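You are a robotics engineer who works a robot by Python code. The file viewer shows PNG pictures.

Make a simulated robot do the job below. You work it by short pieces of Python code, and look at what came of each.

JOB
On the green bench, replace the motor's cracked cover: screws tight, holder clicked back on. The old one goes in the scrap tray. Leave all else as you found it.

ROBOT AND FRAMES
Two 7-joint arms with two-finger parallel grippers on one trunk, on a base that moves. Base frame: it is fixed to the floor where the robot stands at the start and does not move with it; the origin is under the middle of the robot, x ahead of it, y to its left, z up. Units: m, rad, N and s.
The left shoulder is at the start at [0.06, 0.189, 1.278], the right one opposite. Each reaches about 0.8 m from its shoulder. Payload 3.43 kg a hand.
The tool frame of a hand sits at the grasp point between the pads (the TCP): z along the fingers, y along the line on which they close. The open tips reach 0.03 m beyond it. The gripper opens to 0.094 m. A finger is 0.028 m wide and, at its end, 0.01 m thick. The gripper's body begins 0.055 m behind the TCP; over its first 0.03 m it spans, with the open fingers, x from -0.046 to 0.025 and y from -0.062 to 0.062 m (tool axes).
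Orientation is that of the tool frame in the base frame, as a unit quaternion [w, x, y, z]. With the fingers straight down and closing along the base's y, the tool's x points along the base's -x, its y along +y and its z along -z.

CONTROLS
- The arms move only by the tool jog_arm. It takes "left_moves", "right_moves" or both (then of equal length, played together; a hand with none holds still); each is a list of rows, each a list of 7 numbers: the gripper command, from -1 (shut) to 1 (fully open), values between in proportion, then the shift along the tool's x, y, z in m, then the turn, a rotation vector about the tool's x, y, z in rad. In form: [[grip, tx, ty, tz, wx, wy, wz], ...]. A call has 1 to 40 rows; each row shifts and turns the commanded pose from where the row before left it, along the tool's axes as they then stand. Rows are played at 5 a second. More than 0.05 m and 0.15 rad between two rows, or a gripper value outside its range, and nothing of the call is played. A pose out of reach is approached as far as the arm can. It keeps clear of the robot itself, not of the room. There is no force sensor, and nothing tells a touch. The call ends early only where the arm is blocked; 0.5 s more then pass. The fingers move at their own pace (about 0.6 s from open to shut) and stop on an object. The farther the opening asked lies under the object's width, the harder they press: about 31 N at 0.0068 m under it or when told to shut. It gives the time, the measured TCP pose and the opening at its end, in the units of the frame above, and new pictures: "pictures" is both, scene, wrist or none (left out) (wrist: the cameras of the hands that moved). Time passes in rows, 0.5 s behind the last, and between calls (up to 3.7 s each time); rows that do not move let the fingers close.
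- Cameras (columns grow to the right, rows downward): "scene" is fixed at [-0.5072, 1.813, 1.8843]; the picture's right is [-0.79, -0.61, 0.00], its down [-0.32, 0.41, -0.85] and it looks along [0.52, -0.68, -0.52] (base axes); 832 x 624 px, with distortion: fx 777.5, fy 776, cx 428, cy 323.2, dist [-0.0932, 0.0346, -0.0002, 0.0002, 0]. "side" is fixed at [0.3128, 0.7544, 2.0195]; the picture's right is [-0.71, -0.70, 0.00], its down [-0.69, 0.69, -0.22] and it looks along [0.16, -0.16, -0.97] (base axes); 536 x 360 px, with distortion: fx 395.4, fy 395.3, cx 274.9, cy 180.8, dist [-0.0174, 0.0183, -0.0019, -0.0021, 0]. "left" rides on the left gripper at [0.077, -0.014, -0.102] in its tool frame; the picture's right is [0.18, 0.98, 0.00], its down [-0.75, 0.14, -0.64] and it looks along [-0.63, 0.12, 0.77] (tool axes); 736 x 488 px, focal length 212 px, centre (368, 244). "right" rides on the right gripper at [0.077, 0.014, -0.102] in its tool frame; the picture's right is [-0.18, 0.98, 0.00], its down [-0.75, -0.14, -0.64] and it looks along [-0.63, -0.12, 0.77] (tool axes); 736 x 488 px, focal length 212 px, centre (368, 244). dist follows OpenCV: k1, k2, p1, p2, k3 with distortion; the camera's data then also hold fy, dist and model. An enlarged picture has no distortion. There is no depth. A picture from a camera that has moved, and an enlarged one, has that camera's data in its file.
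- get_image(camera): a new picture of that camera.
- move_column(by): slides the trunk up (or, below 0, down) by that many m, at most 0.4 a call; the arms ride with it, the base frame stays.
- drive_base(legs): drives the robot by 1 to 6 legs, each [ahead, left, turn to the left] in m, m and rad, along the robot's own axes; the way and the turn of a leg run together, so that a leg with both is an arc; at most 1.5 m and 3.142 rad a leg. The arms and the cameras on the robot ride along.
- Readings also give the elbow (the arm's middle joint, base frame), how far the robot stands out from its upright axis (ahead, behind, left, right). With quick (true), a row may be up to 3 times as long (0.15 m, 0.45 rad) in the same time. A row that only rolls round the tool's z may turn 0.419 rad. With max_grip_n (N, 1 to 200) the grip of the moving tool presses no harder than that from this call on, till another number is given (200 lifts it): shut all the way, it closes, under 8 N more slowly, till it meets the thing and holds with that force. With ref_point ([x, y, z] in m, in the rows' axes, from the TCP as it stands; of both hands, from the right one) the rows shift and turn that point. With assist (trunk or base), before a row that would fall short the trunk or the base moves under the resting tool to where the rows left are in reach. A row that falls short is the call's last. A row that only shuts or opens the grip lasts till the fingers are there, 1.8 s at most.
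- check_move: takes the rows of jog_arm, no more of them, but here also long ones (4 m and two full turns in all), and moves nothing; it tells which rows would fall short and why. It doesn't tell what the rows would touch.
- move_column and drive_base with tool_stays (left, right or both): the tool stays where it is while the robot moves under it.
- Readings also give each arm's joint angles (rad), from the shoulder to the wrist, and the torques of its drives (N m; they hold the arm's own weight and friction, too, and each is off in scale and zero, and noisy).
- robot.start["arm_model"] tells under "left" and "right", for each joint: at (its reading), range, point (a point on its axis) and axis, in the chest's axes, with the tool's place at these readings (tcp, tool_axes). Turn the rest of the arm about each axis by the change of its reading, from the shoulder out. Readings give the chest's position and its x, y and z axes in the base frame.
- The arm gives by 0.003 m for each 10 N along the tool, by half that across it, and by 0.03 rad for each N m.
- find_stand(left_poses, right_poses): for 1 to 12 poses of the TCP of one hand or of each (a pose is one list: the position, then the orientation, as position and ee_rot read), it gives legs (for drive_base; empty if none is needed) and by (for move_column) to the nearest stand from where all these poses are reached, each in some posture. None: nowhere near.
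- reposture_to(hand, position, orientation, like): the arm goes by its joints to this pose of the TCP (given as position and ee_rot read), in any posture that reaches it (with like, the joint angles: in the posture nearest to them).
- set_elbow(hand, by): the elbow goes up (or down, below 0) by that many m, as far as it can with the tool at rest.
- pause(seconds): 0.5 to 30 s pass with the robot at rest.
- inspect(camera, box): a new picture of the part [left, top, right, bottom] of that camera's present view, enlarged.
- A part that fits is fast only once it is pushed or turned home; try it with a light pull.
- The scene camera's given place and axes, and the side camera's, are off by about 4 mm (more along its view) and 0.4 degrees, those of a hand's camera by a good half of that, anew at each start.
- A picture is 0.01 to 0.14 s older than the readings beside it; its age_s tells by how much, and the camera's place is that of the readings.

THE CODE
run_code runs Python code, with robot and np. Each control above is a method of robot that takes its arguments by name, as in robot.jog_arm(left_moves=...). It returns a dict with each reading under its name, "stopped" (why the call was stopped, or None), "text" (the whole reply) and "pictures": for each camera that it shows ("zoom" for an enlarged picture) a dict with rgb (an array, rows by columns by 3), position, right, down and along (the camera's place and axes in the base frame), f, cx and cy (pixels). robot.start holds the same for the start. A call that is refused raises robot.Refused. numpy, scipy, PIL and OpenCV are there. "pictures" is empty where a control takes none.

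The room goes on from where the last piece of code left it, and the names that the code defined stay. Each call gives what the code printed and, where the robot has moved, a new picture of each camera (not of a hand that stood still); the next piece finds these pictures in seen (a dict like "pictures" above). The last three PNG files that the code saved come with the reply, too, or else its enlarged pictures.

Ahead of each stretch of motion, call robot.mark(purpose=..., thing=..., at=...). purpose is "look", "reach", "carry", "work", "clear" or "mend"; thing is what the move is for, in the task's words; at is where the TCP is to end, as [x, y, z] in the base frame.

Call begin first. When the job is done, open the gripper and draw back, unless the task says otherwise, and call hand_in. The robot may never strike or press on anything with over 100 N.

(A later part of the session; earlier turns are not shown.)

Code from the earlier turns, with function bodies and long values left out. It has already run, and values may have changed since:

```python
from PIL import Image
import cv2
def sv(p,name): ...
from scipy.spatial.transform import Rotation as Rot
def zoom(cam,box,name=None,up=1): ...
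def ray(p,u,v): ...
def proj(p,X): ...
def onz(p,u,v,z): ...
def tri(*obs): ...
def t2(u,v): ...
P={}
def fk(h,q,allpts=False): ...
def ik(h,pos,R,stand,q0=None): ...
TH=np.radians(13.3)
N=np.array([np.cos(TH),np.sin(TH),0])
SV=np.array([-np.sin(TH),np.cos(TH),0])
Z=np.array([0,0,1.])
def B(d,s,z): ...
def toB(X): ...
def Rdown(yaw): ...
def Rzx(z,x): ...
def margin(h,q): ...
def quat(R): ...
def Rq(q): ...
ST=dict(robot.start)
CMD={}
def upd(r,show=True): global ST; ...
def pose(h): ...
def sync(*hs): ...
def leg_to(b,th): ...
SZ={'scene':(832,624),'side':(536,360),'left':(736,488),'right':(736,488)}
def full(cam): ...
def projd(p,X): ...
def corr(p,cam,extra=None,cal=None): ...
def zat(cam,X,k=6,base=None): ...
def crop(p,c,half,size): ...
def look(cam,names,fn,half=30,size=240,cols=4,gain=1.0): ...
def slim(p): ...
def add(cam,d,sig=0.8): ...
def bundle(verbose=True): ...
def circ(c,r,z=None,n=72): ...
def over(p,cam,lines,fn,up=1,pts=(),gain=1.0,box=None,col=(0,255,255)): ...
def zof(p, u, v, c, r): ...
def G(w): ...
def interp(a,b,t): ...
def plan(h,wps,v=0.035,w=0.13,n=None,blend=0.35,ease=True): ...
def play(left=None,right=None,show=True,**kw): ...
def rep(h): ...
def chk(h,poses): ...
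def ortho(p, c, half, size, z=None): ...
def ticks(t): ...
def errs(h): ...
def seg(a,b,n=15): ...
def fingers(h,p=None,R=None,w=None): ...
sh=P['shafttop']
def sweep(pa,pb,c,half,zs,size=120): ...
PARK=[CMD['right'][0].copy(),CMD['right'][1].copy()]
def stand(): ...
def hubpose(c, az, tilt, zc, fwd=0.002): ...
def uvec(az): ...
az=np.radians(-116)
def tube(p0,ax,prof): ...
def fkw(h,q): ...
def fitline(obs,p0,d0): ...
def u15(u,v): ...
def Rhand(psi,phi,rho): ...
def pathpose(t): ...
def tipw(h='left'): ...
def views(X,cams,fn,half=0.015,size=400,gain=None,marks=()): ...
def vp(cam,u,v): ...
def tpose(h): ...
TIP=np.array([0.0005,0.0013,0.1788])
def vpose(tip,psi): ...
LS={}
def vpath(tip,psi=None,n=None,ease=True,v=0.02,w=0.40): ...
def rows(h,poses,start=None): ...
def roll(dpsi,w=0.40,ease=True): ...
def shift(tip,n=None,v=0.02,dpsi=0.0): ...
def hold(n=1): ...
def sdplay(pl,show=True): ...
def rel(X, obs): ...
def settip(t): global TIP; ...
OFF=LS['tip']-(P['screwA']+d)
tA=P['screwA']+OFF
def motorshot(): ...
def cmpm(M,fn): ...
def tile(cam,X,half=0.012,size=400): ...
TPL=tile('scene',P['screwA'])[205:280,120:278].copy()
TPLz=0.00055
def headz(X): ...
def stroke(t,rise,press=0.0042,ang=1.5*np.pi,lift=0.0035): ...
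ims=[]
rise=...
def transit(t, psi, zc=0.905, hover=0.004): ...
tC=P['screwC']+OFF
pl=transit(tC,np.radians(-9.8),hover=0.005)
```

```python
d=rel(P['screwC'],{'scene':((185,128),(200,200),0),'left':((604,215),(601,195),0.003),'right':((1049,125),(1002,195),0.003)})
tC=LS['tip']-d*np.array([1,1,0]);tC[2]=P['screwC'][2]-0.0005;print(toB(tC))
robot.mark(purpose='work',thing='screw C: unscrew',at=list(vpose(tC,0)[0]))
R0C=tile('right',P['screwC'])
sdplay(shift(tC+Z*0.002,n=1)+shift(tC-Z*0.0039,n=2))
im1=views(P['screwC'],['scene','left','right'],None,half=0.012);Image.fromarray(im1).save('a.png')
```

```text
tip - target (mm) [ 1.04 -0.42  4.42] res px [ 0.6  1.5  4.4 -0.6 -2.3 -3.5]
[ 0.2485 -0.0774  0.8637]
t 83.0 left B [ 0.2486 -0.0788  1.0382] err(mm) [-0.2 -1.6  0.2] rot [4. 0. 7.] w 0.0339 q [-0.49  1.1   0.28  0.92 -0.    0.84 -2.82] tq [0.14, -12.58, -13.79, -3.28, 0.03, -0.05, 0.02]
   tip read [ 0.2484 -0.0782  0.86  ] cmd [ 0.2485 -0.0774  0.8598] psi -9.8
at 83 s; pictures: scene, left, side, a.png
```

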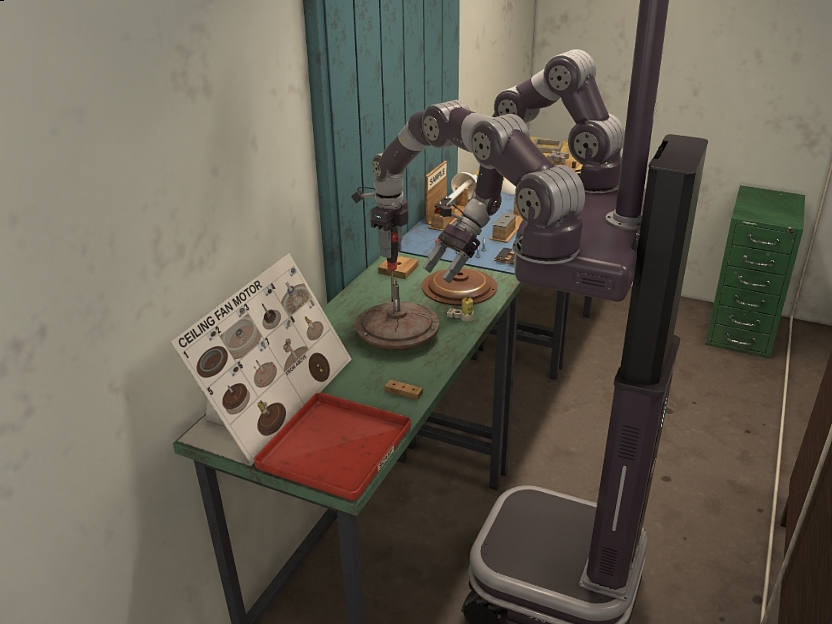

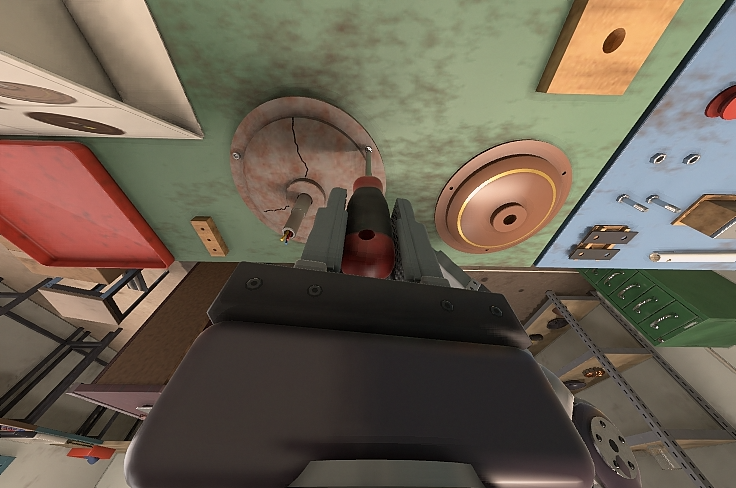

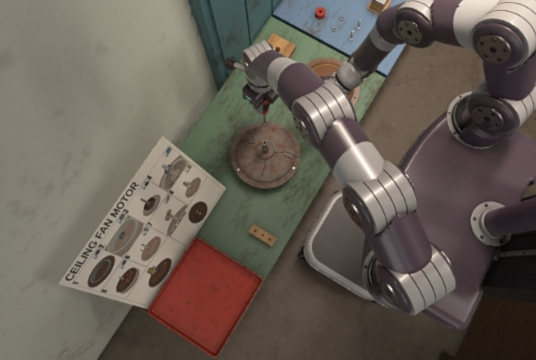

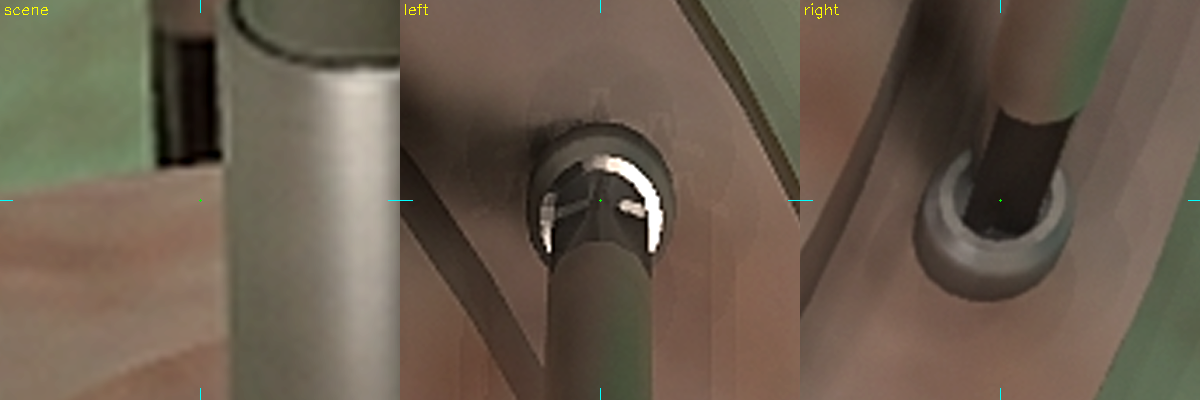

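```python
class Watch:
    def __init__(s,cam,X,half=0.012):
        s.cam=cam;f=full(cam);(u,v),z=projd(corr(f,cam),X);W,H=SZ[cam];w,h=W/12,H/12
        u=np.clip(u,w,W-w);v=np.clip(v,h,H-h);s.box=[round(u-w),round(v-h),round(u+w),round(v+h)]
        q=zoom(cam,s.box);cq=corr(q,cam);s.c=proj(cq,X);s.hp=half*q['f']/((X-cq['position'])@cq['along'])
        s.up=(proj(cq,X+Z*0.001)-s.c)*200/s.hp;s.first=s.shot()
    def shot(s): return crop(zoom(s.cam,s.box),s.c,s.hp,400)
    def rise(s,reg):
        y0,y1,x0,x1=reg;t=s.shot();s.last=t
        m=cv2.matchTemplate(t,s.first[y0:y1,x0:x1],cv2.TM_CCOEFF_NORMED);_,v,_,loc=cv2.minMaxLoc(m);dd=np.array([loc[0]-x0,loc[1]-y0])
        return dd@s.up/(s.up@s.up)*1e-3,v
WC=Watch('right',P['screwC']);reg=(235,295,125,260);ims=[WC.first]
sdplay(roll(5.75)+shift(tC+Z*(0.0007+0.0035),n=2));z,v=WC.rise(reg);print('rise',z*1000,v);ims.append(WC.last)
rise=0.0007
if 0.0003<z<0.0012:
    for i in range(4):
        stroke(tC,rise);rise+=0.000575;z,v=WC.rise(reg);print('rise',z*1000,v,'expected',rise*1000);ims.append(WC.last)
        if abs(z-rise)>0.0006: break
while len(ims)%3: ims.append(ims[0]*0)
Image.fromarray(np.vstack([np.hstack(ims[i:i+3]) for i in range(0,len(ims),3)])).save('a.png')
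```

```text
t 86.9 left B [ 0.2477 -0.0758  1.047 ] err(mm) [-1.1  1.6  0.9] rot [-1.  4. -2.] w 0.0339 q [-0.48  1.1   0.26  0.94  0.    0.84  2.92] tq [0.54, -13.0, -16.09, -4.34, 0.02, 0.01, -0.07]
   tip read [ 0.2466 -0.0757  0.8688] cmd [ 0.2485 -0.0774  0.8679] psi 319.7
rise 0.9686800903641253 0.9084532856941223
t 93.5 left B [ 0.2479 -0.0783  1.0472] err(mm) [-1.  -0.9  0.5] rot [ 0.  0. -0.] w 0.0339 q [-0.48  1.08  0.28  0.93  0.    0.84  2.92] tq [0.53, -13.37, -16.07, -4.24, 0.02, 0.01, -0.06]
   tip read [ 0.2475 -0.0782  0.869 ] cmd [ 0.2485 -0.0774  0.8685] psi 319.7
rise 1.2751807031181437 0.8511175513267517 expected 1.2750000000000001
t 99.9 left B [ 0.2474 -0.0779  1.0478] err(mm) [-1.4 -0.5  0.6] rot [-1.  2. -4.] w 0.0334 q [-0.49  1.08  0.29  0.92 -0.    0.85  2.92] tq [0.48, -13.16, -16.2, -4.29, 0.04, 0.02, -0.07]
   tip read [ 0.2466 -0.078   0.8696] cmd [ 0.2485 -0.0774  0.869 ] psi 319.7
rise 2.3505644529390954 0.8084203004837036 expected 1.85
t 106.5 left B [ 0.2495 -0.0779  1.0476] err(mm) [ 0.7 -0.5 -0.2] rot [ 1.  4. -0.] w 0.0334 q [-0.49  1.09  0.29  0.91  0.    0.86  2.92] tq [0.57, -13.14, -16.02, -4.24, 0.02, -0.02, -0.06]
   tip read [ 0.2485 -0.0775  0.8694] cmd [ 0.2485 -0.0774  0.8696] psi 319.7
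rise 2.5859292927218966 0.7982624769210815 expected 2.4250000000000003
t 113.0 left B [ 0.2488 -0.0781  1.0493] err(mm) [-0.  -0.7  0.9] rot [-1.  2. -2.] w 0.0334 q [-0.48  1.07  0.3   0.92  0.    0.85  2.92] tq [0.56, -13.12, -16.33, -4.42, 0.03, 0.04, -0.08]
   tip read [ 0.248  -0.0782  0.8711] cmd [ 0.2485 -0.0774  0.8702] psi 319.7
rise 3.460200286654712 0.7828896641731262 expected 3.0
at 113 s; pictures: scene, left, side, a.png
```

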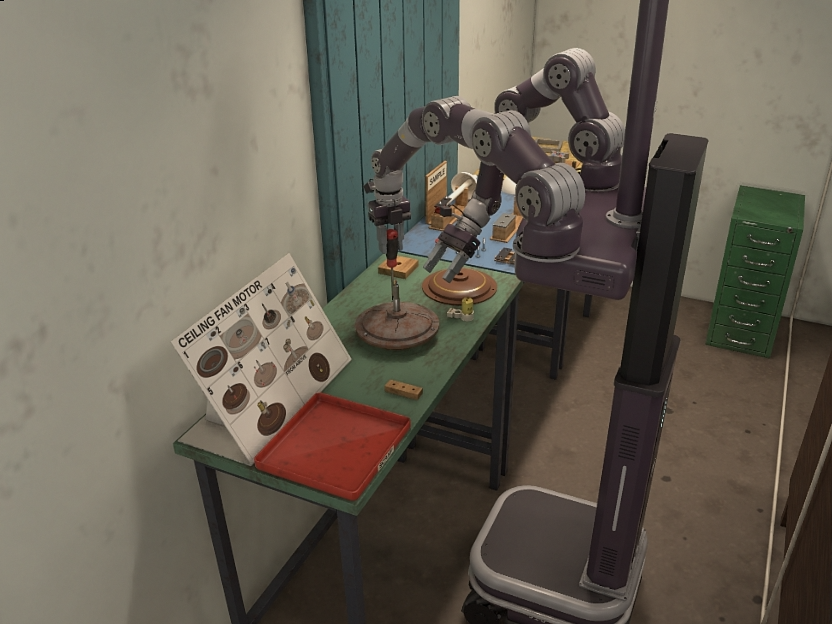

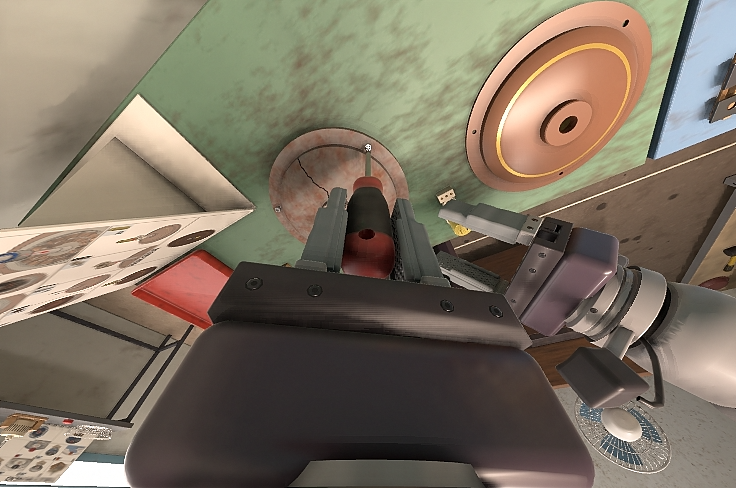

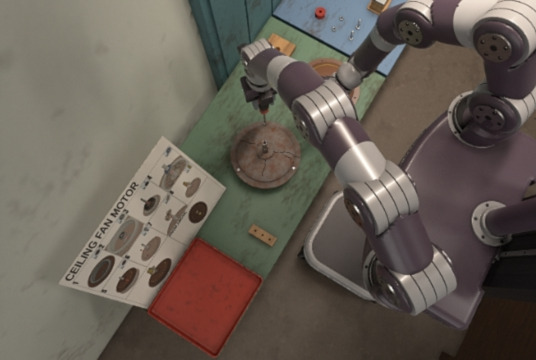

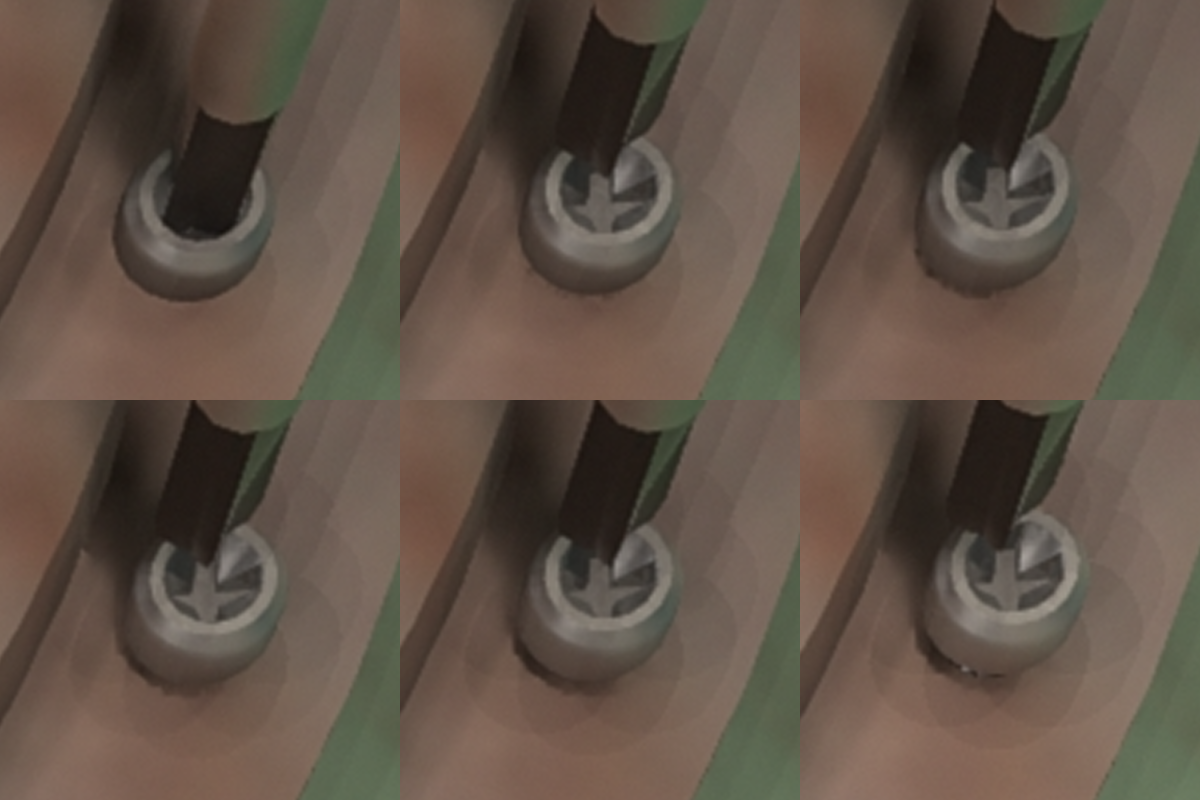

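```python
sdplay(roll(-1.5*np.pi)+shift(tC+Z*(0.003-0.0039),n=2)+roll(np.radians(135))+shift(tC+Z*0.0075,n=2))
z,v=WC.rise(reg);print(z*1000,v)
im1=views(P['screwC']+Z*0.003,['scene','left','right'],None,half=0.012)
tB=P['screwB']+Z*(-0.0005)
pl=transit(tB,np.radians(-9.8),hover=0.005);chk('left',pl)
robot.mark(purpose='reach',thing='screw B with the screwdriver tip',at=list(vpose(tB,0)[0]))
sdplay(pl)
im2=views(P['screwB'],['scene','left','right'],None,half=0.012)
Image.fromarray(np.vstack([im1,im2])).save('a.png')
```

```text
t 118.2 left B [ 0.2478 -0.0779  1.0491] err(mm) [-0.4 -0.3 -0.3] rot [ 0.  0. -6.] w 0.0334 q [-0.49  1.07  0.3   0.92 -0.    0.85  0.56] tq [0.51, -13.02, -16.07, -4.34, 0.01, 0.07, -0.05]
   tip read [ 0.248  -0.0776  0.8709] cmd [ 0.2485 -0.0774  0.8712] psi 184.7
2.9635656784471323 0.8003539443016052
every row is in reach
t 122.0 left B [ 0.0998 -0.0014  1.0473] err(mm) [-0.1  0.5  0.4] rot [ 0.  0. -3.] w 0.0334 q [-0.49  0.52  0.69  1.6   0.    0.34 -2.82] tq [0.27, -9.03, -13.12, -2.47, 0.08, 0.07, -0.04]
   tip read [ 0.0995 -0.0015  0.8691] cmd [ 0.0996 -0.002   0.8687] psi -9.8
at 122 s; pictures: scene, left, side, a.png
```

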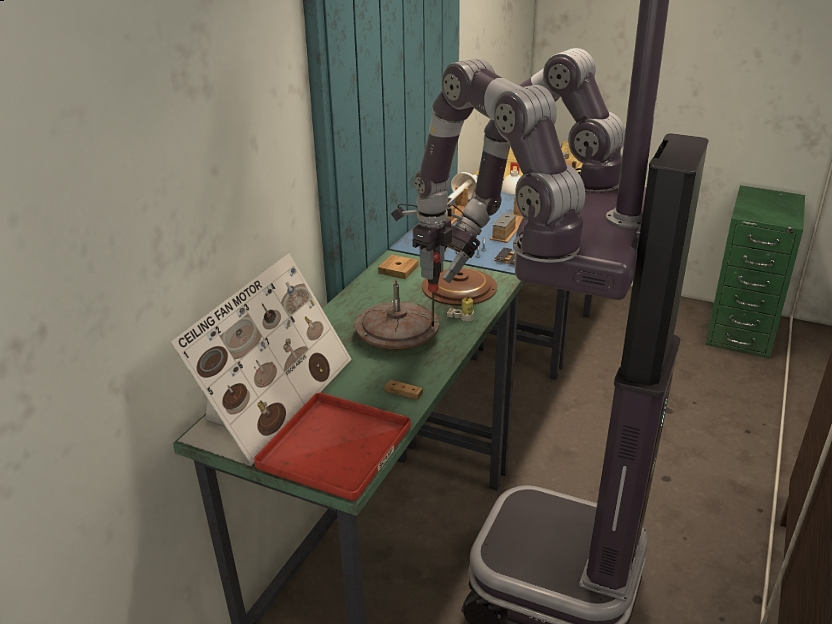

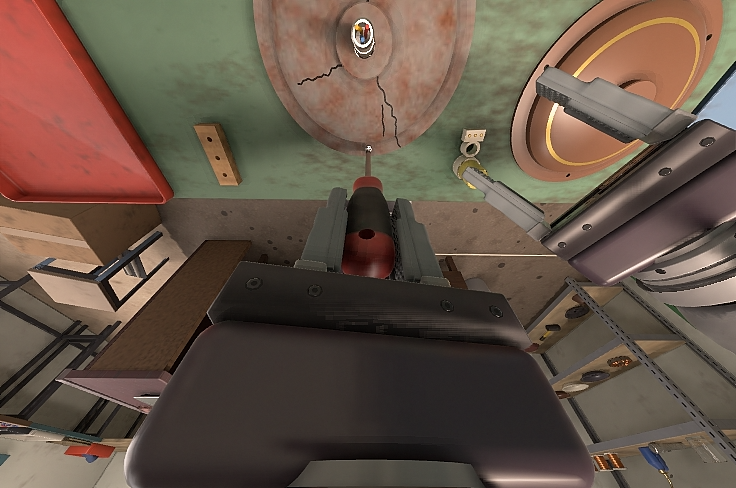

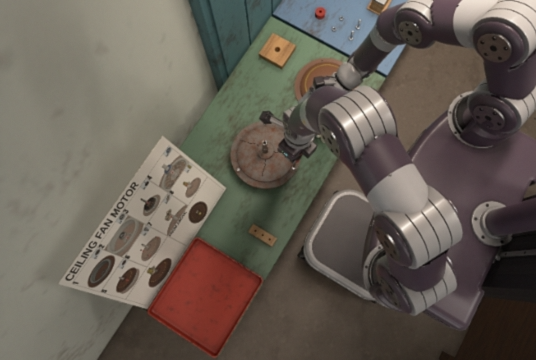

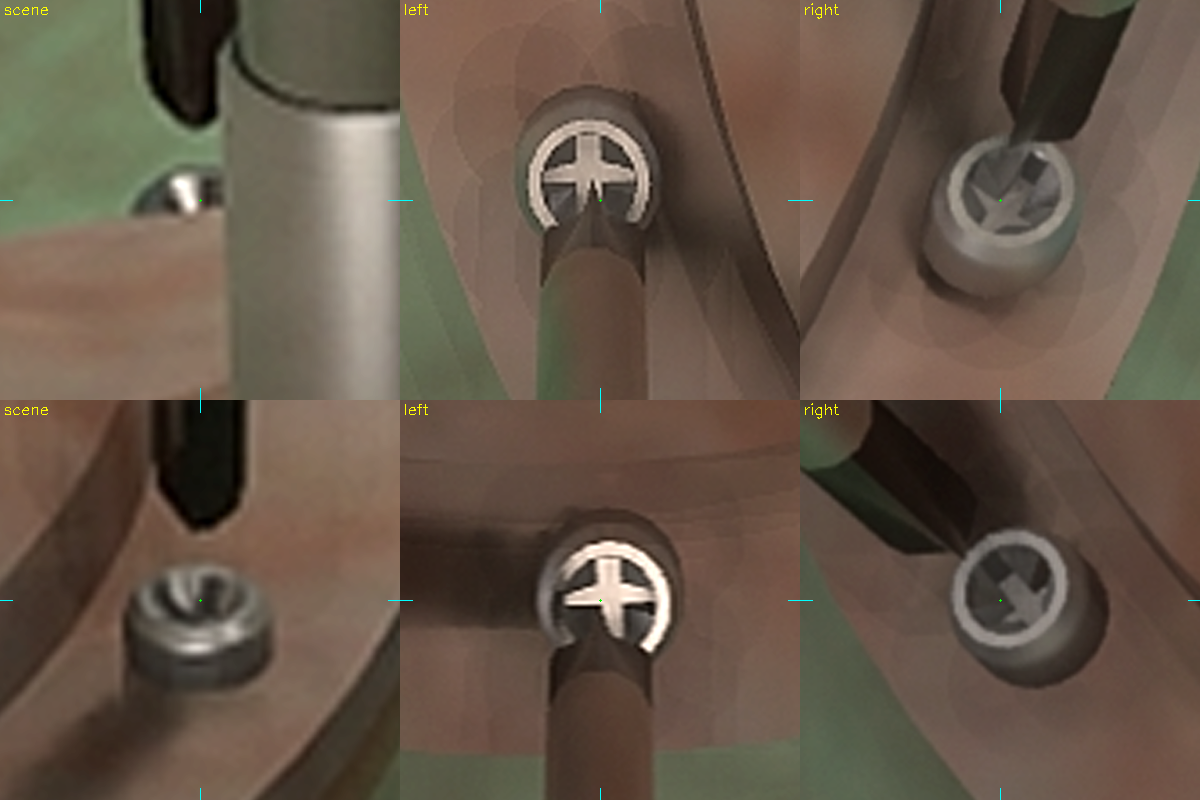

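```python
d=rel(P['screwB'],{'scene':((202,130),(198,200),0),'left':((601,250),(611,202),0.003)})
tB=LS['tip']-d*np.array([1,1,0]);tB[2]=P['screwB'][2]-0.0006;print(toB(tB))
robot.mark(purpose='work',thing='screw B: unscrew',at=list(vpose(tB,0)[0]))
WB=Watch('scene',P['screwB']);reg=(215,285,125,275);ims=[WB.first]
sdplay(shift(tB+Z*0.002,n=1)+shift(tB-Z*0.0039,n=2)+roll(5.75)+shift(tB+Z*(0.0007+0.0035),n=2));z,v=WB.rise(reg);print('rise',z*1000,v);ims.append(WB.last)
rise=z
if 0.0003<z<0.0012:
    for i in range(4):
        stroke(tB,rise);rise+=0.000575;z,v=WB.rise(reg);print('rise',z*1000,v,'expected',rise*1000);ims.append(WB.last)
        if abs(z-rise)>0.0004: break
while len(ims)%3: ims.append(ims[0]*0)
Image.fromarray(np.vstack([np.hstack(ims[i:i+3]) for i in range(0,len(ims),3)])).save('a.png')
```

```text
tip - target (mm) [-0.45  0.58  5.36] res px [-1.1  0.3  0.6  0.9]
[ 0.1    -0.0026  0.8636]
t 126.6 left B [ 0.0999 -0.0022  1.0444] err(mm) [-0.5  0.4 -1.6] rot [-0. -2. -4.] w 0.0334 q [-0.49  0.52  0.68  1.6   0.    0.33  2.92] tq [0.32, -9.37, -13.15, -2.36, 0.01, 0.07, -0.03]
   tip read [ 0.0998 -0.0023  0.8662] cmd [ 0.1    -0.0026  0.8678] psi 319.7
rise 0.705620372869803 0.9753519296646118
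t 133.1 left B [ 0.1003 -0.0014  1.0463] err(mm) [-0.1  1.2 -0.3] rot [ 1.  4. -2.] w 0.0334 q [-0.49  0.53  0.67  1.6   0.    0.34  2.92] tq [0.46, -9.15, -12.86, -2.5, -0.02, -0.02, -0.05]
   tip read [ 0.0993 -0.001   0.8681] cmd [ 0.1    -0.0026  0.8684] psi 319.7
rise 1.2701166711656453 0.9682683944702148 expected 1.280620372869803
t 139.5 left B [ 0.1003 -0.0026  1.047 ] err(mm) [-0.1 -0.  -0.2] rot [ 0.  2. -2.] w 0.0333 q [-0.5   0.53  0.67  1.6  -0.01  0.34  2.94] tq [0.41, -9.12, -12.93, -2.41, 0.04, 0.07, -0.07]
   tip read [ 0.0996 -0.0024  0.8688] cmd [ 0.1    -0.0026  0.869 ] psi 319.7
rise 1.9051750067484678 0.9666788578033447 expected 1.8556203728698029
t 145.9 left B [ 0.1009 -0.0016  1.0487] err(mm) [0.5 1.  0.9] rot [-1. -4. -0.] w 0.0333 q [-0.49  0.52  0.67  1.61  0.    0.33  2.92] tq [0.42, -9.07, -13.05, -2.56, 0.03, 0.02, -0.07]
   tip read [ 0.1011 -0.0019  0.8705] cmd [ 0.1    -0.0026  0.8696] psi 319.7
rise 2.4697965899927596 0.9610307216644287 expected 2.430620372869803
t 152.3 left B [ 0.1013 -0.0026  1.0491] err(mm) [1.  0.1 0.7] rot [ 0.  2. -2.] w 0.0333 q [-0.49  0.53  0.67  1.61 -0.    0.34  2.93] tq [0.69, -9.54, -13.02, -2.31, 0.08, 0.08, -0.07]
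   tip read [ 0.1007 -0.0023  0.8709] cmd [ 0.1    -0.0026  0.8702] psi 319.7
rise 3.1048549255755824 0.9674663543701172 expected 3.005620372869803
at 152 s; pictures: scene, left, side, a.png
```

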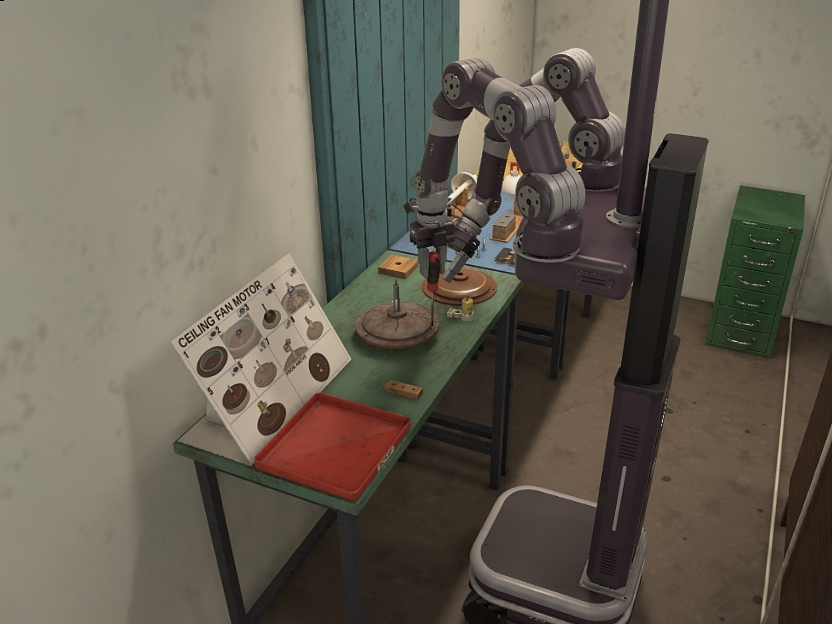

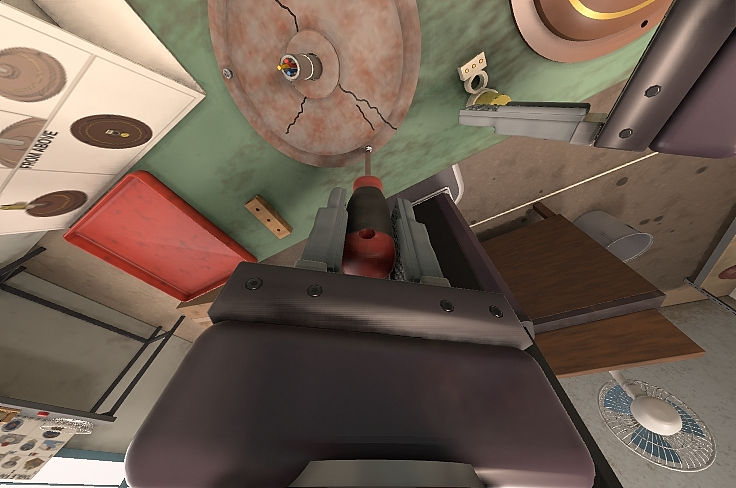

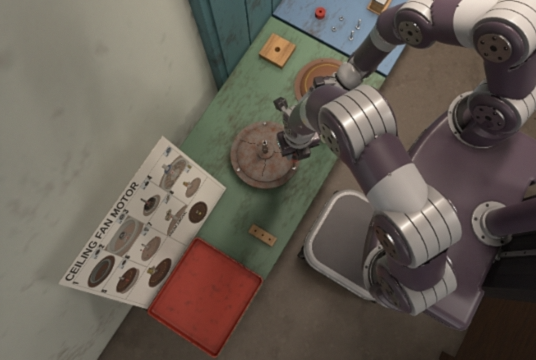

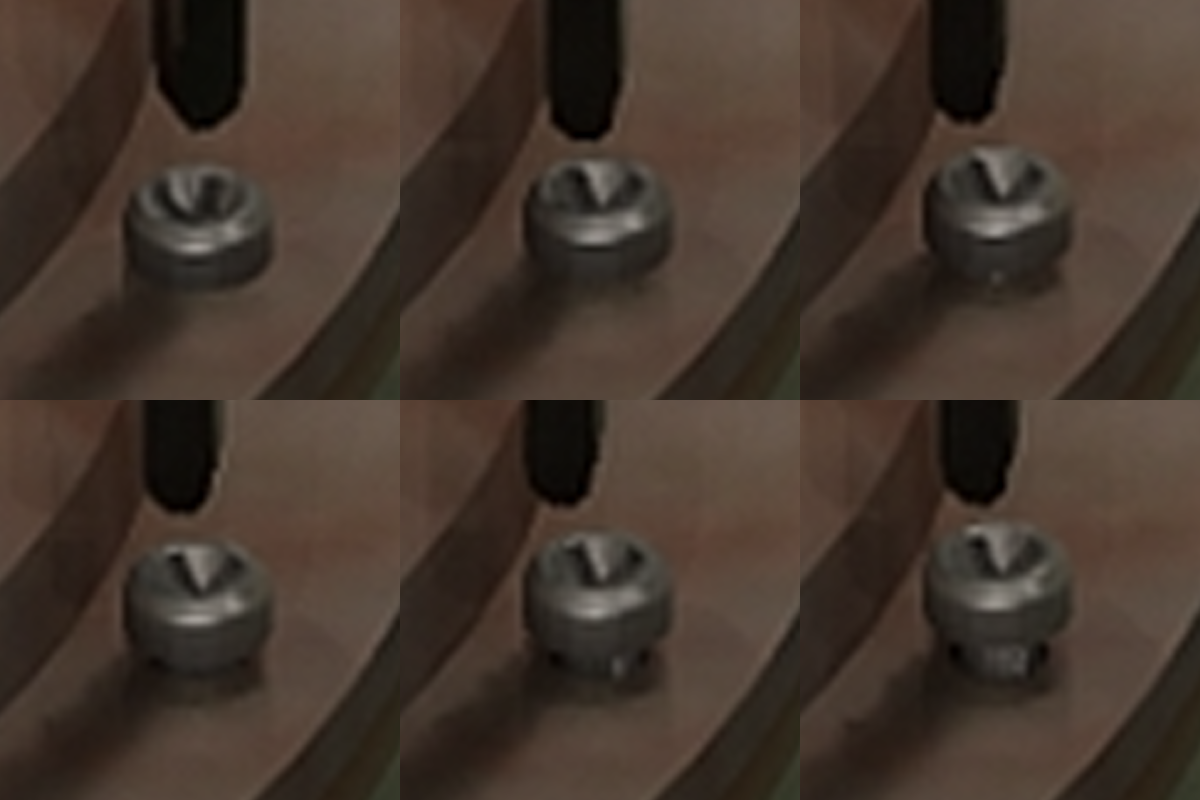

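```python
tB=tB-N*0.0006
sdplay(roll(-np.pi)+shift(tB+Z*(0.0031-0.0039),n=2)+roll(np.pi)+shift(tB+Z*0.012,n=2))
z,v=WB.rise(reg);print(z*1000,v)
im1=views(P['screwB']+Z*0.003,['scene','left','right'],None,half=0.012)
im2=views(P['screwA']+Z*0.003,['scene','left','side'],None,half=0.012)
Image.fromarray(np.vstack([im1,im2])).save('a.png');cmpm(motorshot(),'b.png')
st2=(*B(-0.20,0.08,0)[:2],TH,1.33)
for nm,pp,RR in [('A',P['screwA']+Z*0.028,Rdown(TH+np.radians(63.6))),('B',P['screwB']+Z*0.028,Rdown(TH)),('C',P['screwC']+Z*0.028,Rdown(TH-1.0)),('h1',P['h1']+Z*0.028,Rdown(TH)),('h3',P['h3']+Z*0.028,Rdown(TH)),('park',PARK[0],PARK[1])]:
    print(nm,*ik('right',pp,RR,st2,[-0.5,1,0.4,1.3,0,0.4,0]))
for k in 'ABC': print(k,*ik('left',P['screw'+k]+Z*0.19,Rdown(TH),st2,[-0.5,1,0.4,1.3,0,0.4,0]))
for nm,c,zc in [('hub',sh,0.8855),('hubup',sh,1.02),('tray',B(0.125,0.45,0),0.86),('trayup',B(0.125,0.35,0),1.0),('new',P['nhub'],0.853),('newup',P['nhub'],1.0)]:
    p,R=hubpose(c,az,np.radians(47),zc);print(nm,*ik('right',p,R,st2,[-0.2,0.8,0.8,1.3,1.7,0.7,0.2]))
```

```text
t 157.0 left B [ 0.0985 -0.0026  1.0547] err(mm) [-1.3  0.   0.9] rot [ 0.  2. -6.] w 0.0333 q [-0.5   0.51  0.66  1.62 -0.    0.34  2.93] tq [0.41, -9.03, -13.2, -2.57, 0.0, 0.05, -0.07]
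   tip read [ 0.0978 -0.0024  0.8765] cmd [ 0.0994 -0.0026  0.8756] psi 319.7
2.9639814208985205 0.953511655330658
A [-0.4848  1.2284  0.3975  1.1741 -0.0028  0.3423 -0.6227] 2.7265584932943566e-06
B [-0.4232  0.9336  0.7706  1.6283  0.0052 -0.1902  0.4181] 3.0377569186873598e-06
C [-0.0836  1.1292  0.5006  1.2994 -0.0054  0.2127  1.0888] 6.9370382617824725e-06
h1 [-0.934   1.2659  0.4445  1.1735 -0.0017  0.2588  0.9356] 5.490755623468307e-06
h3 [-1.04    1.2031  0.5138  1.2597 -0.0018  0.1661  1.0418] 9.013567176763144e-06
park [ 0.174   1.0621  0.8407  1.5494  0.011  -0.315   1.3333] 5.144128710638513e-06
A [-0.437   0.7328  0.4036  1.5301  0.0027  0.475   0.4346] 1.4946282930524107e-06
B [-0.8434  0.5887  0.4957  1.7449  0.0034  0.3117  0.8401] 4.4482456804830076e-06
C [-0.7245  1.068   0.1992  1.0676  0.0015  0.8063  0.7234] 2.4200585267947956e-06
hub [ 0.1149  0.9351  1.0532  1.244   1.9862  0.8525 -0.1141] 1.5793528298598843e-06
hubup [0.1143 0.4387 1.0016 1.6834 1.8945 0.8132 0.0228] 1.5916285767073293e-06
tray [-1.1225  1.5252  0.8166  0.0349  2.8623  0.0505  0.2825] 0.003924150217173475
trayup [-1.0179  0.4263  1.5478  0.6062  2.8623  0.2652  0.202 ] 2.7381302537001084e-05
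new [0.9923 1.4452 0.3692 1.0856 0.872  0.9599 0.253 ] 9.12768579407317e-06
newup [0.992  1.113  0.0899 1.697  0.8722 0.9599 0.2532] 3.113090040889987e-05
at 157 s; pictures: scene, left, side, a.png, b.png
```

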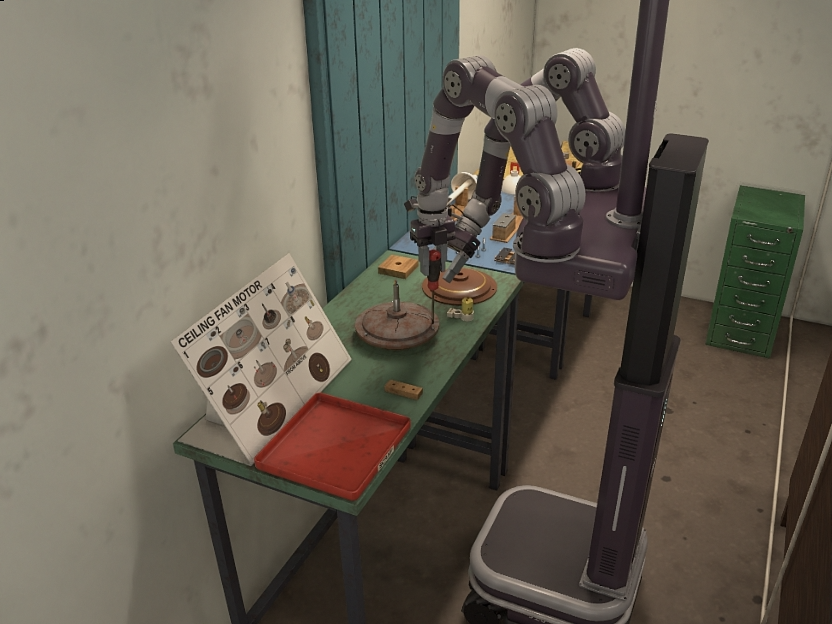

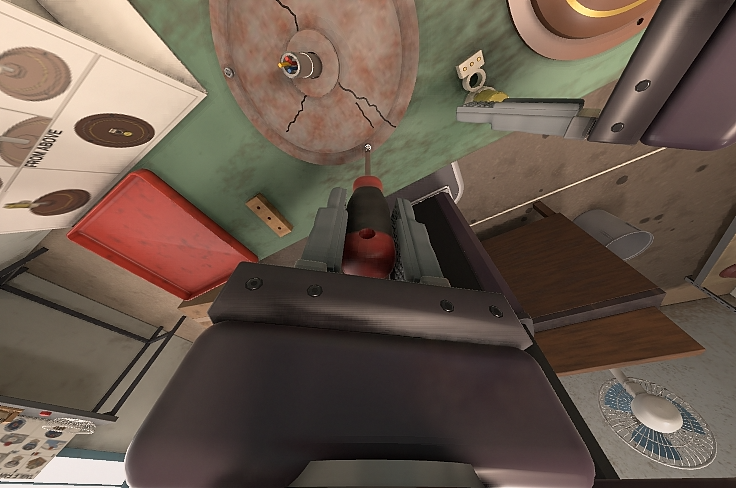

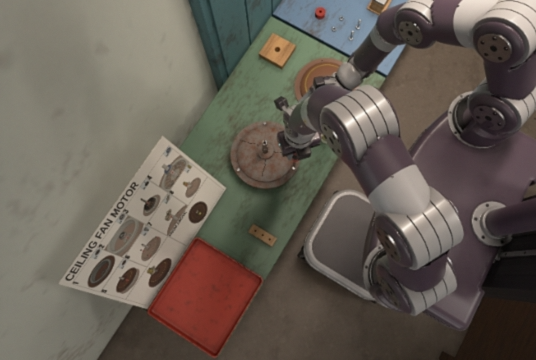

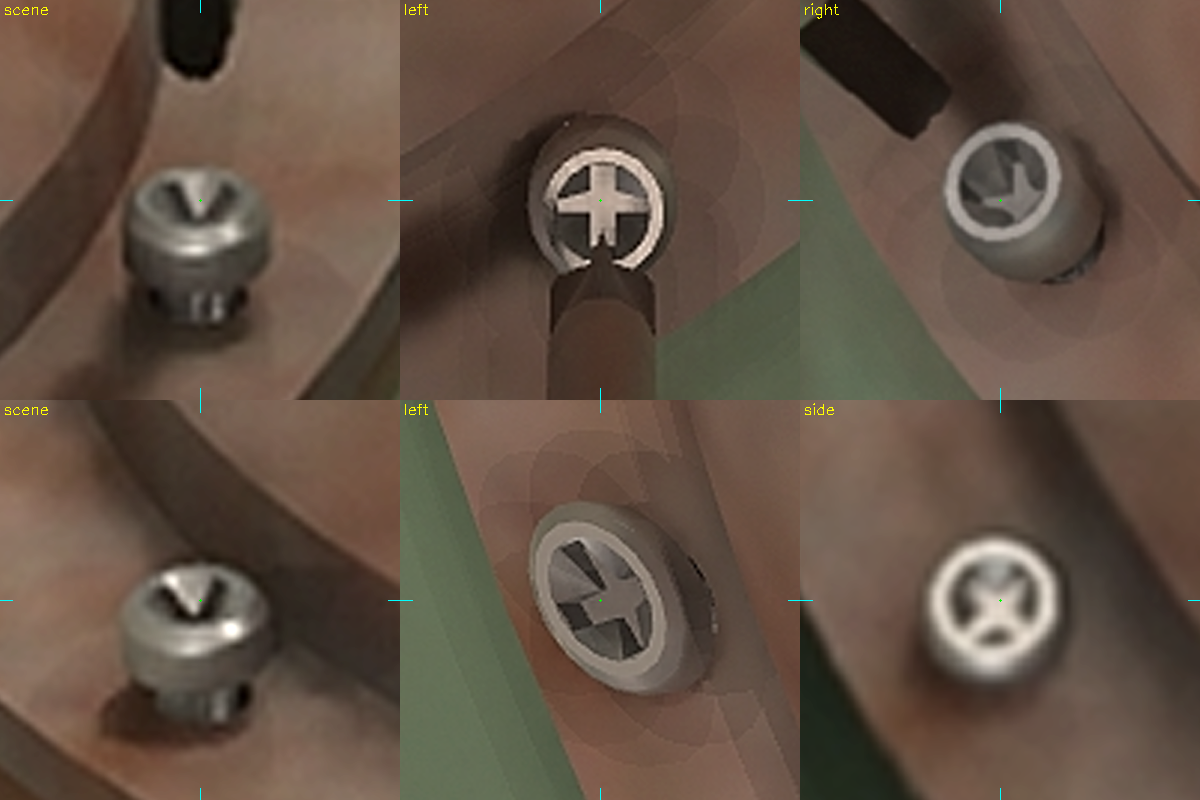

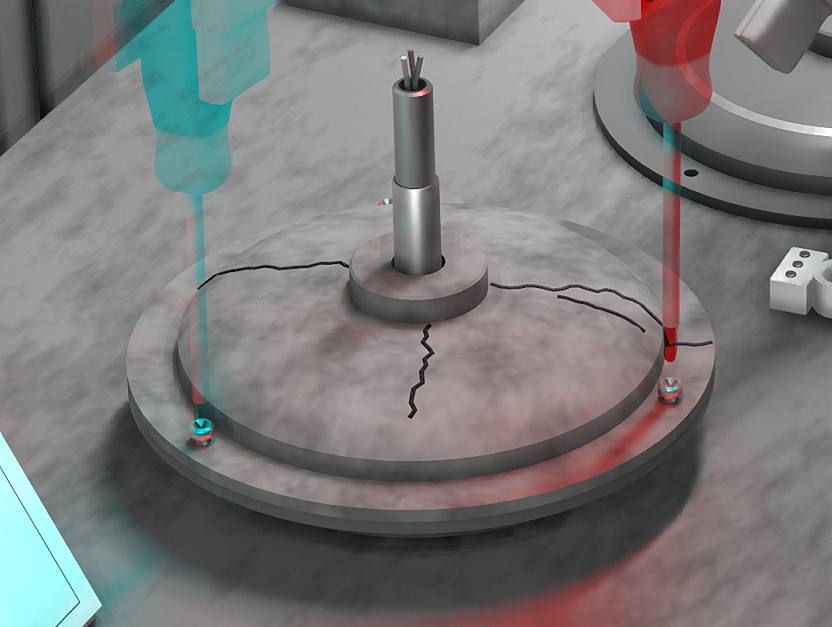

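```python
bx,by,bh=ST['robot x, y, heading'];dB=B(-0.20,0.08,0)-np.array([bx,by,0]);print(toB(np.array([bx,by,0])),dB@N,dB@SV)
C=(P['screwA']+P['screwB']+P['screwC'])/3
AZ={k:np.arctan2(SV@(P['screw'+k]-C),N@(P['screw'+k]-C)) for k in 'ABC'};print({k:np.degrees(v) for k,v in AZ.items()})
GX=-0.006
def spose(X,psi,ztip):
    # right hand upright with the screw at GX along the pads; ztip is the height of the finger ends
    R=Rzx(-Z,uvec(psi));return np.array([X[0],X[1],ztip])-R@np.array([GX,0,0.03]),R
pl_l=plan('left',[(CMD['left'][0]+Z*0.05,),(B(0.06,0.25,1.11),),(B(0.15,0.63,1.11)-dB,)],v=0.04)
pA,RA=spose(P['screwA'],AZ['A'],1.02)
pl_r=[CMD['right']]*6+plan('right',[(CMD['right'][0]+Z*0.08,),(pA-dB,RA,G(0.02))],v=0.025,w=0.11)
chk('left',pl_l);chk('right',pl_r);print(len(pl_l),len(pl_r))
for i in range(0,max(len(pl_l),len(pl_r)),2): print(toB(pl_l[min(i,len(pl_l)-1)][0]),toB(pl_r[min(i,len(pl_r)-1)][0]))
```

```text
[-0.279  -0.0187  0.    ] 0.07896556180187167 0.09869513369133145
{'A': np.float64(63.303167560571616), 'B': np.float64(-176.716691886231), 'C': np.float64(-56.71257293327663)}
every row is in reach
right hand would fall short: row 16, 17, 18 (row 16: the arm would meet the other arm; short by 0.016 m and 0.105 rad; no clear posture reaches the last pose from here; it does with the base 0.071 m ahead and 0.071 to the left; it does with the tool turned by [-0.14, 0.227, 0.0] rad about the base axes; with assist the robot looks for a place from which the rows are in reach)
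17 18
[ 0.0998 -0.0026  1.0664] [ 0.1313 -0.1315  0.97  ]
[0.0937 0.0362 1.1028] [ 0.1313 -0.1315  0.97  ]
[0.0818 0.1115 1.1066] [ 0.1313 -0.1315  0.97  ]
[0.0703 0.187  1.1084] [ 0.1313 -0.1315  0.9781]
[0.0639 0.263  1.1096] [ 0.1313 -0.1315  1.02  ]
[0.0635 0.3394 1.11  ] [ 0.1378 -0.1055  1.0484]
[0.0665 0.4157 1.11  ] [ 0.1463 -0.0717  1.05  ]
[0.0695 0.492  1.11  ] [ 0.1548 -0.0378  1.05  ]
[0.071  0.5313 1.11  ] [ 0.162  -0.0089  1.05  ]
at 157 s; pictures: scene, side
```

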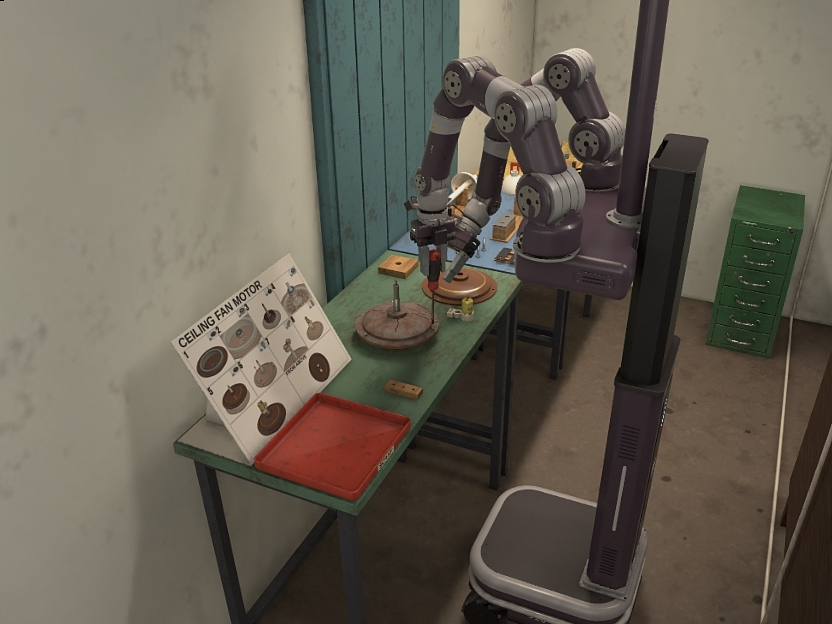

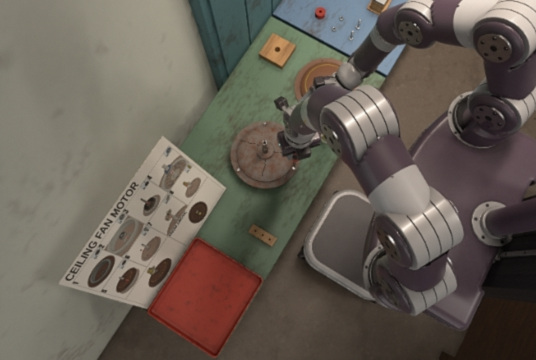

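```python
robot.mark(purpose='reach',thing='loose screw A (screwdriver held aside)',at=list(spose(P['screwA'],AZ['A'],0.862)[0]))
play(left=pl_l,right=pl_r)
def drive(b,th=TH):
    old=np.array(ST['robot x, y, heading']);r=upd(robot.drive_base(legs=[leg_to(b,th)]));new=np.array(ST['robot x, y, heading'])
    print('base',toB(np.r_[new[:2],0]),new[2]-TH)
    Rz=Rot.from_euler('z',new[2]-old[2]).as_matrix()
    for h in CMD:
        CMD[h][0]=np.r_[new[:2],0]+Rz@(CMD[h][0]-np.r_[old[:2],0]);CMD[h][1]=Rz@CMD[h][1];rep(h)
drive(B(-0.20,0.08,0))
look('right',['screwA','screwB','screwC','shafttop','h1','h2','h3','sb4'],'a.png',half=60)
```

```text
t 162.1 left B [0.0732 0.5321 1.1101] err(mm) [2.1 0.8 0.1] rot [ 0.  0. -6.] w 0.0334 q [0.89 0.68 0.43 1.31 0.   0.72 1.54] tq [0.37, -11.3, -15.14, -3.84, 0.05, 0.09, -0.04]
t 162.1 right B [ 0.1632 -0.0037  1.0513] err(mm) [-0.1 -0.4  1.3] rot [1. 6. 0.] w 0.0198 q [-0.48  0.97  0.01  1.71  0.01  0.46  2.51] tq [-0.17, -11.86, -6.97, -3.85, 0.06, 0.04, 0.15]
t 163.8 stopped None
left B [0.1512 0.6343 1.1087] w 0.0334 q [0.89 0.69 0.43 1.31 0.   0.72 1.54]
right B [0.2436 0.0992 1.0496] w 0.0198 q [-0.48  0.97  0.01  1.7   0.01  0.46  2.52]
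base [-0.204   0.0808  0.    ] -0.0021287905152458375
t 163.8 left B [0.1512 0.6343 1.1087] err(mm) [ 5.1  3.4 -1.3] rot [-4.  1. -4.] w 0.0334 q [0.89 0.69 0.43 1.31 0.   0.72 1.54] tq [0.31, -11.54, -14.92, -3.81, 0.01, 0.03, -0.01]
t 163.8 right B [0.2436 0.0992 1.0496] err(mm) [ 5.2  3.  -0.4] rot [-4.  5.  3.] w 0.0198 q [-0.48  0.97  0.01  1.7   0.01  0.46  2.52] tq [0.19, -12.12, -7.01, -3.57, 0.13, 0.07, 0.14]
at 164 s; pictures: scene, right, left, side, a.png
```

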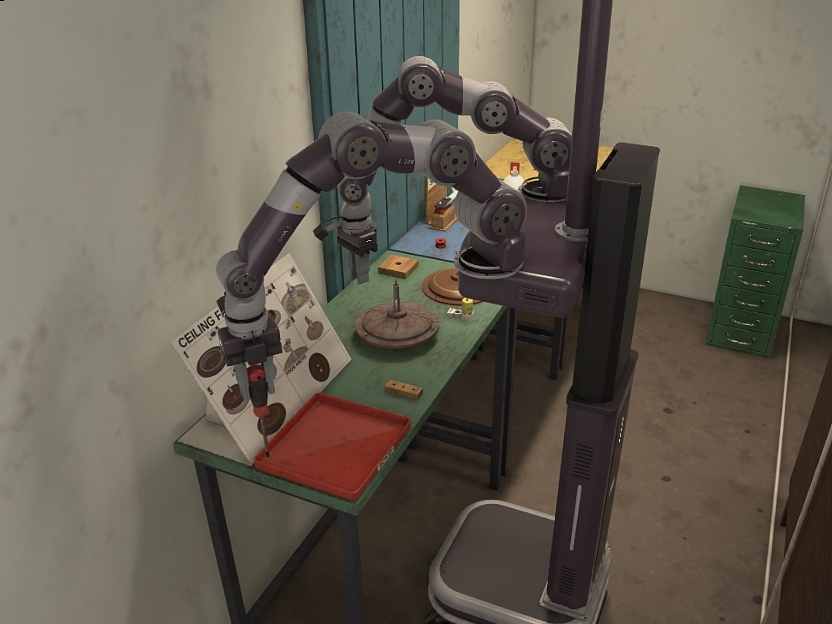

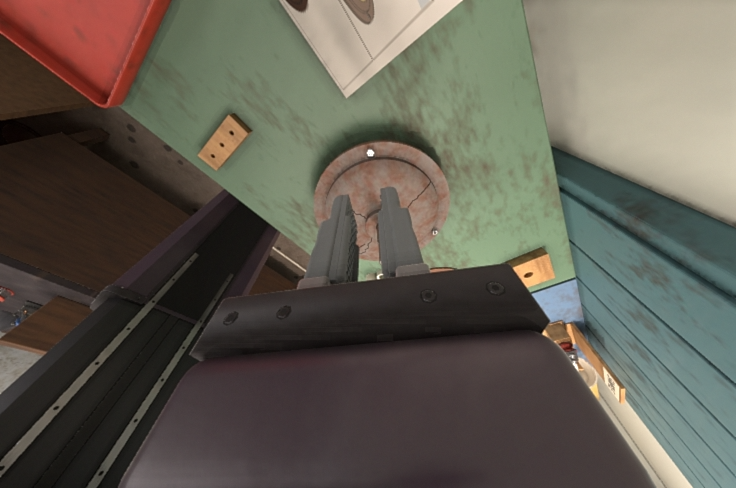

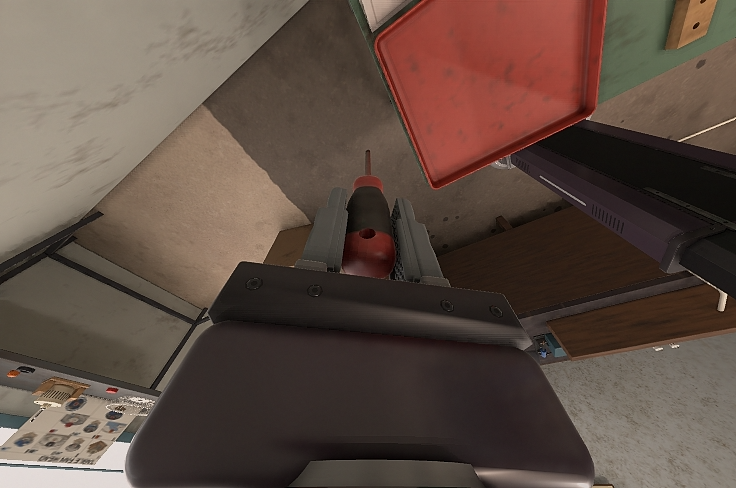

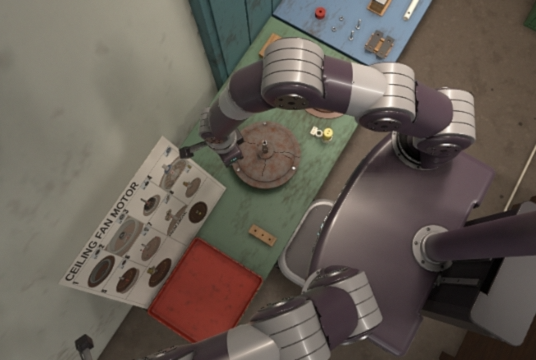

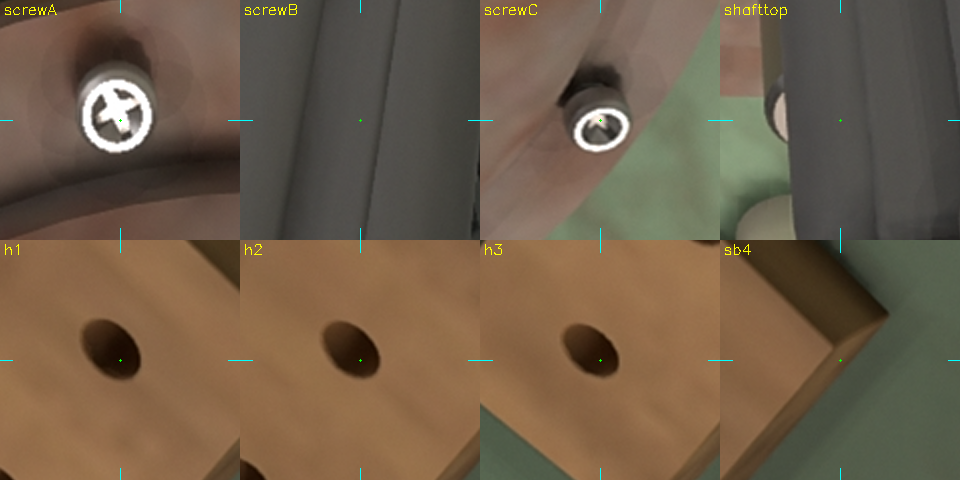

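```python
CMD['right'][0]=CMD['right'][0]+N*0.0052+SV*0.003-Z*0.0004
CMD['left'][0]=CMD['left'][0]+N*0.0045+SV*0.0032-Z*0.001
add('right',dict(h1=(110,349),h2=(351,349),h3=(590,350),sb4=(835,347)),1.0);bundle(False)
ZF=P['screwA'][2]-0.0036
P['looseA']=P['screwA']+Z*0.003+N*0.0003
for k in 'BC': P['loose'+k]=P['screw'+k]+Z*0.003
p,R=spose(P['looseA'],AZ['A'],ZF+0.010)
play(right=plan('right',[(p,R,G(0.017))],v=0.03))
def gripview(X,fn,cams=('scene','right'),half=0.018,size=500):
    p,R=pose('right');w=ST['right_width']
    mk=[p+R@[x,s*w/2,0.03] for s in(-1,1) for x in(-0.014,0.014)]+[p+R@[GX,0,0.03]]
    return views(X,cams,fn,half=half,size=size,marks=mk)
gripview(P['looseA'],'a.png');
```

```text
rms 0.3391661652467155 []
t 165.6 right B [0.2398 0.0938 0.902 ] err(mm) [-3.  -1.6  1.5] rot [-1.  4. -2.] w 0.0175 q [-0.48  1.36  0.08  1.41  0.01  0.3   2.51] tq [-0.25, -12.89, -6.57, -2.88, 0.11, -0.04, 0.15]
at 166 s; pictures: scene, right, side, a.png
```

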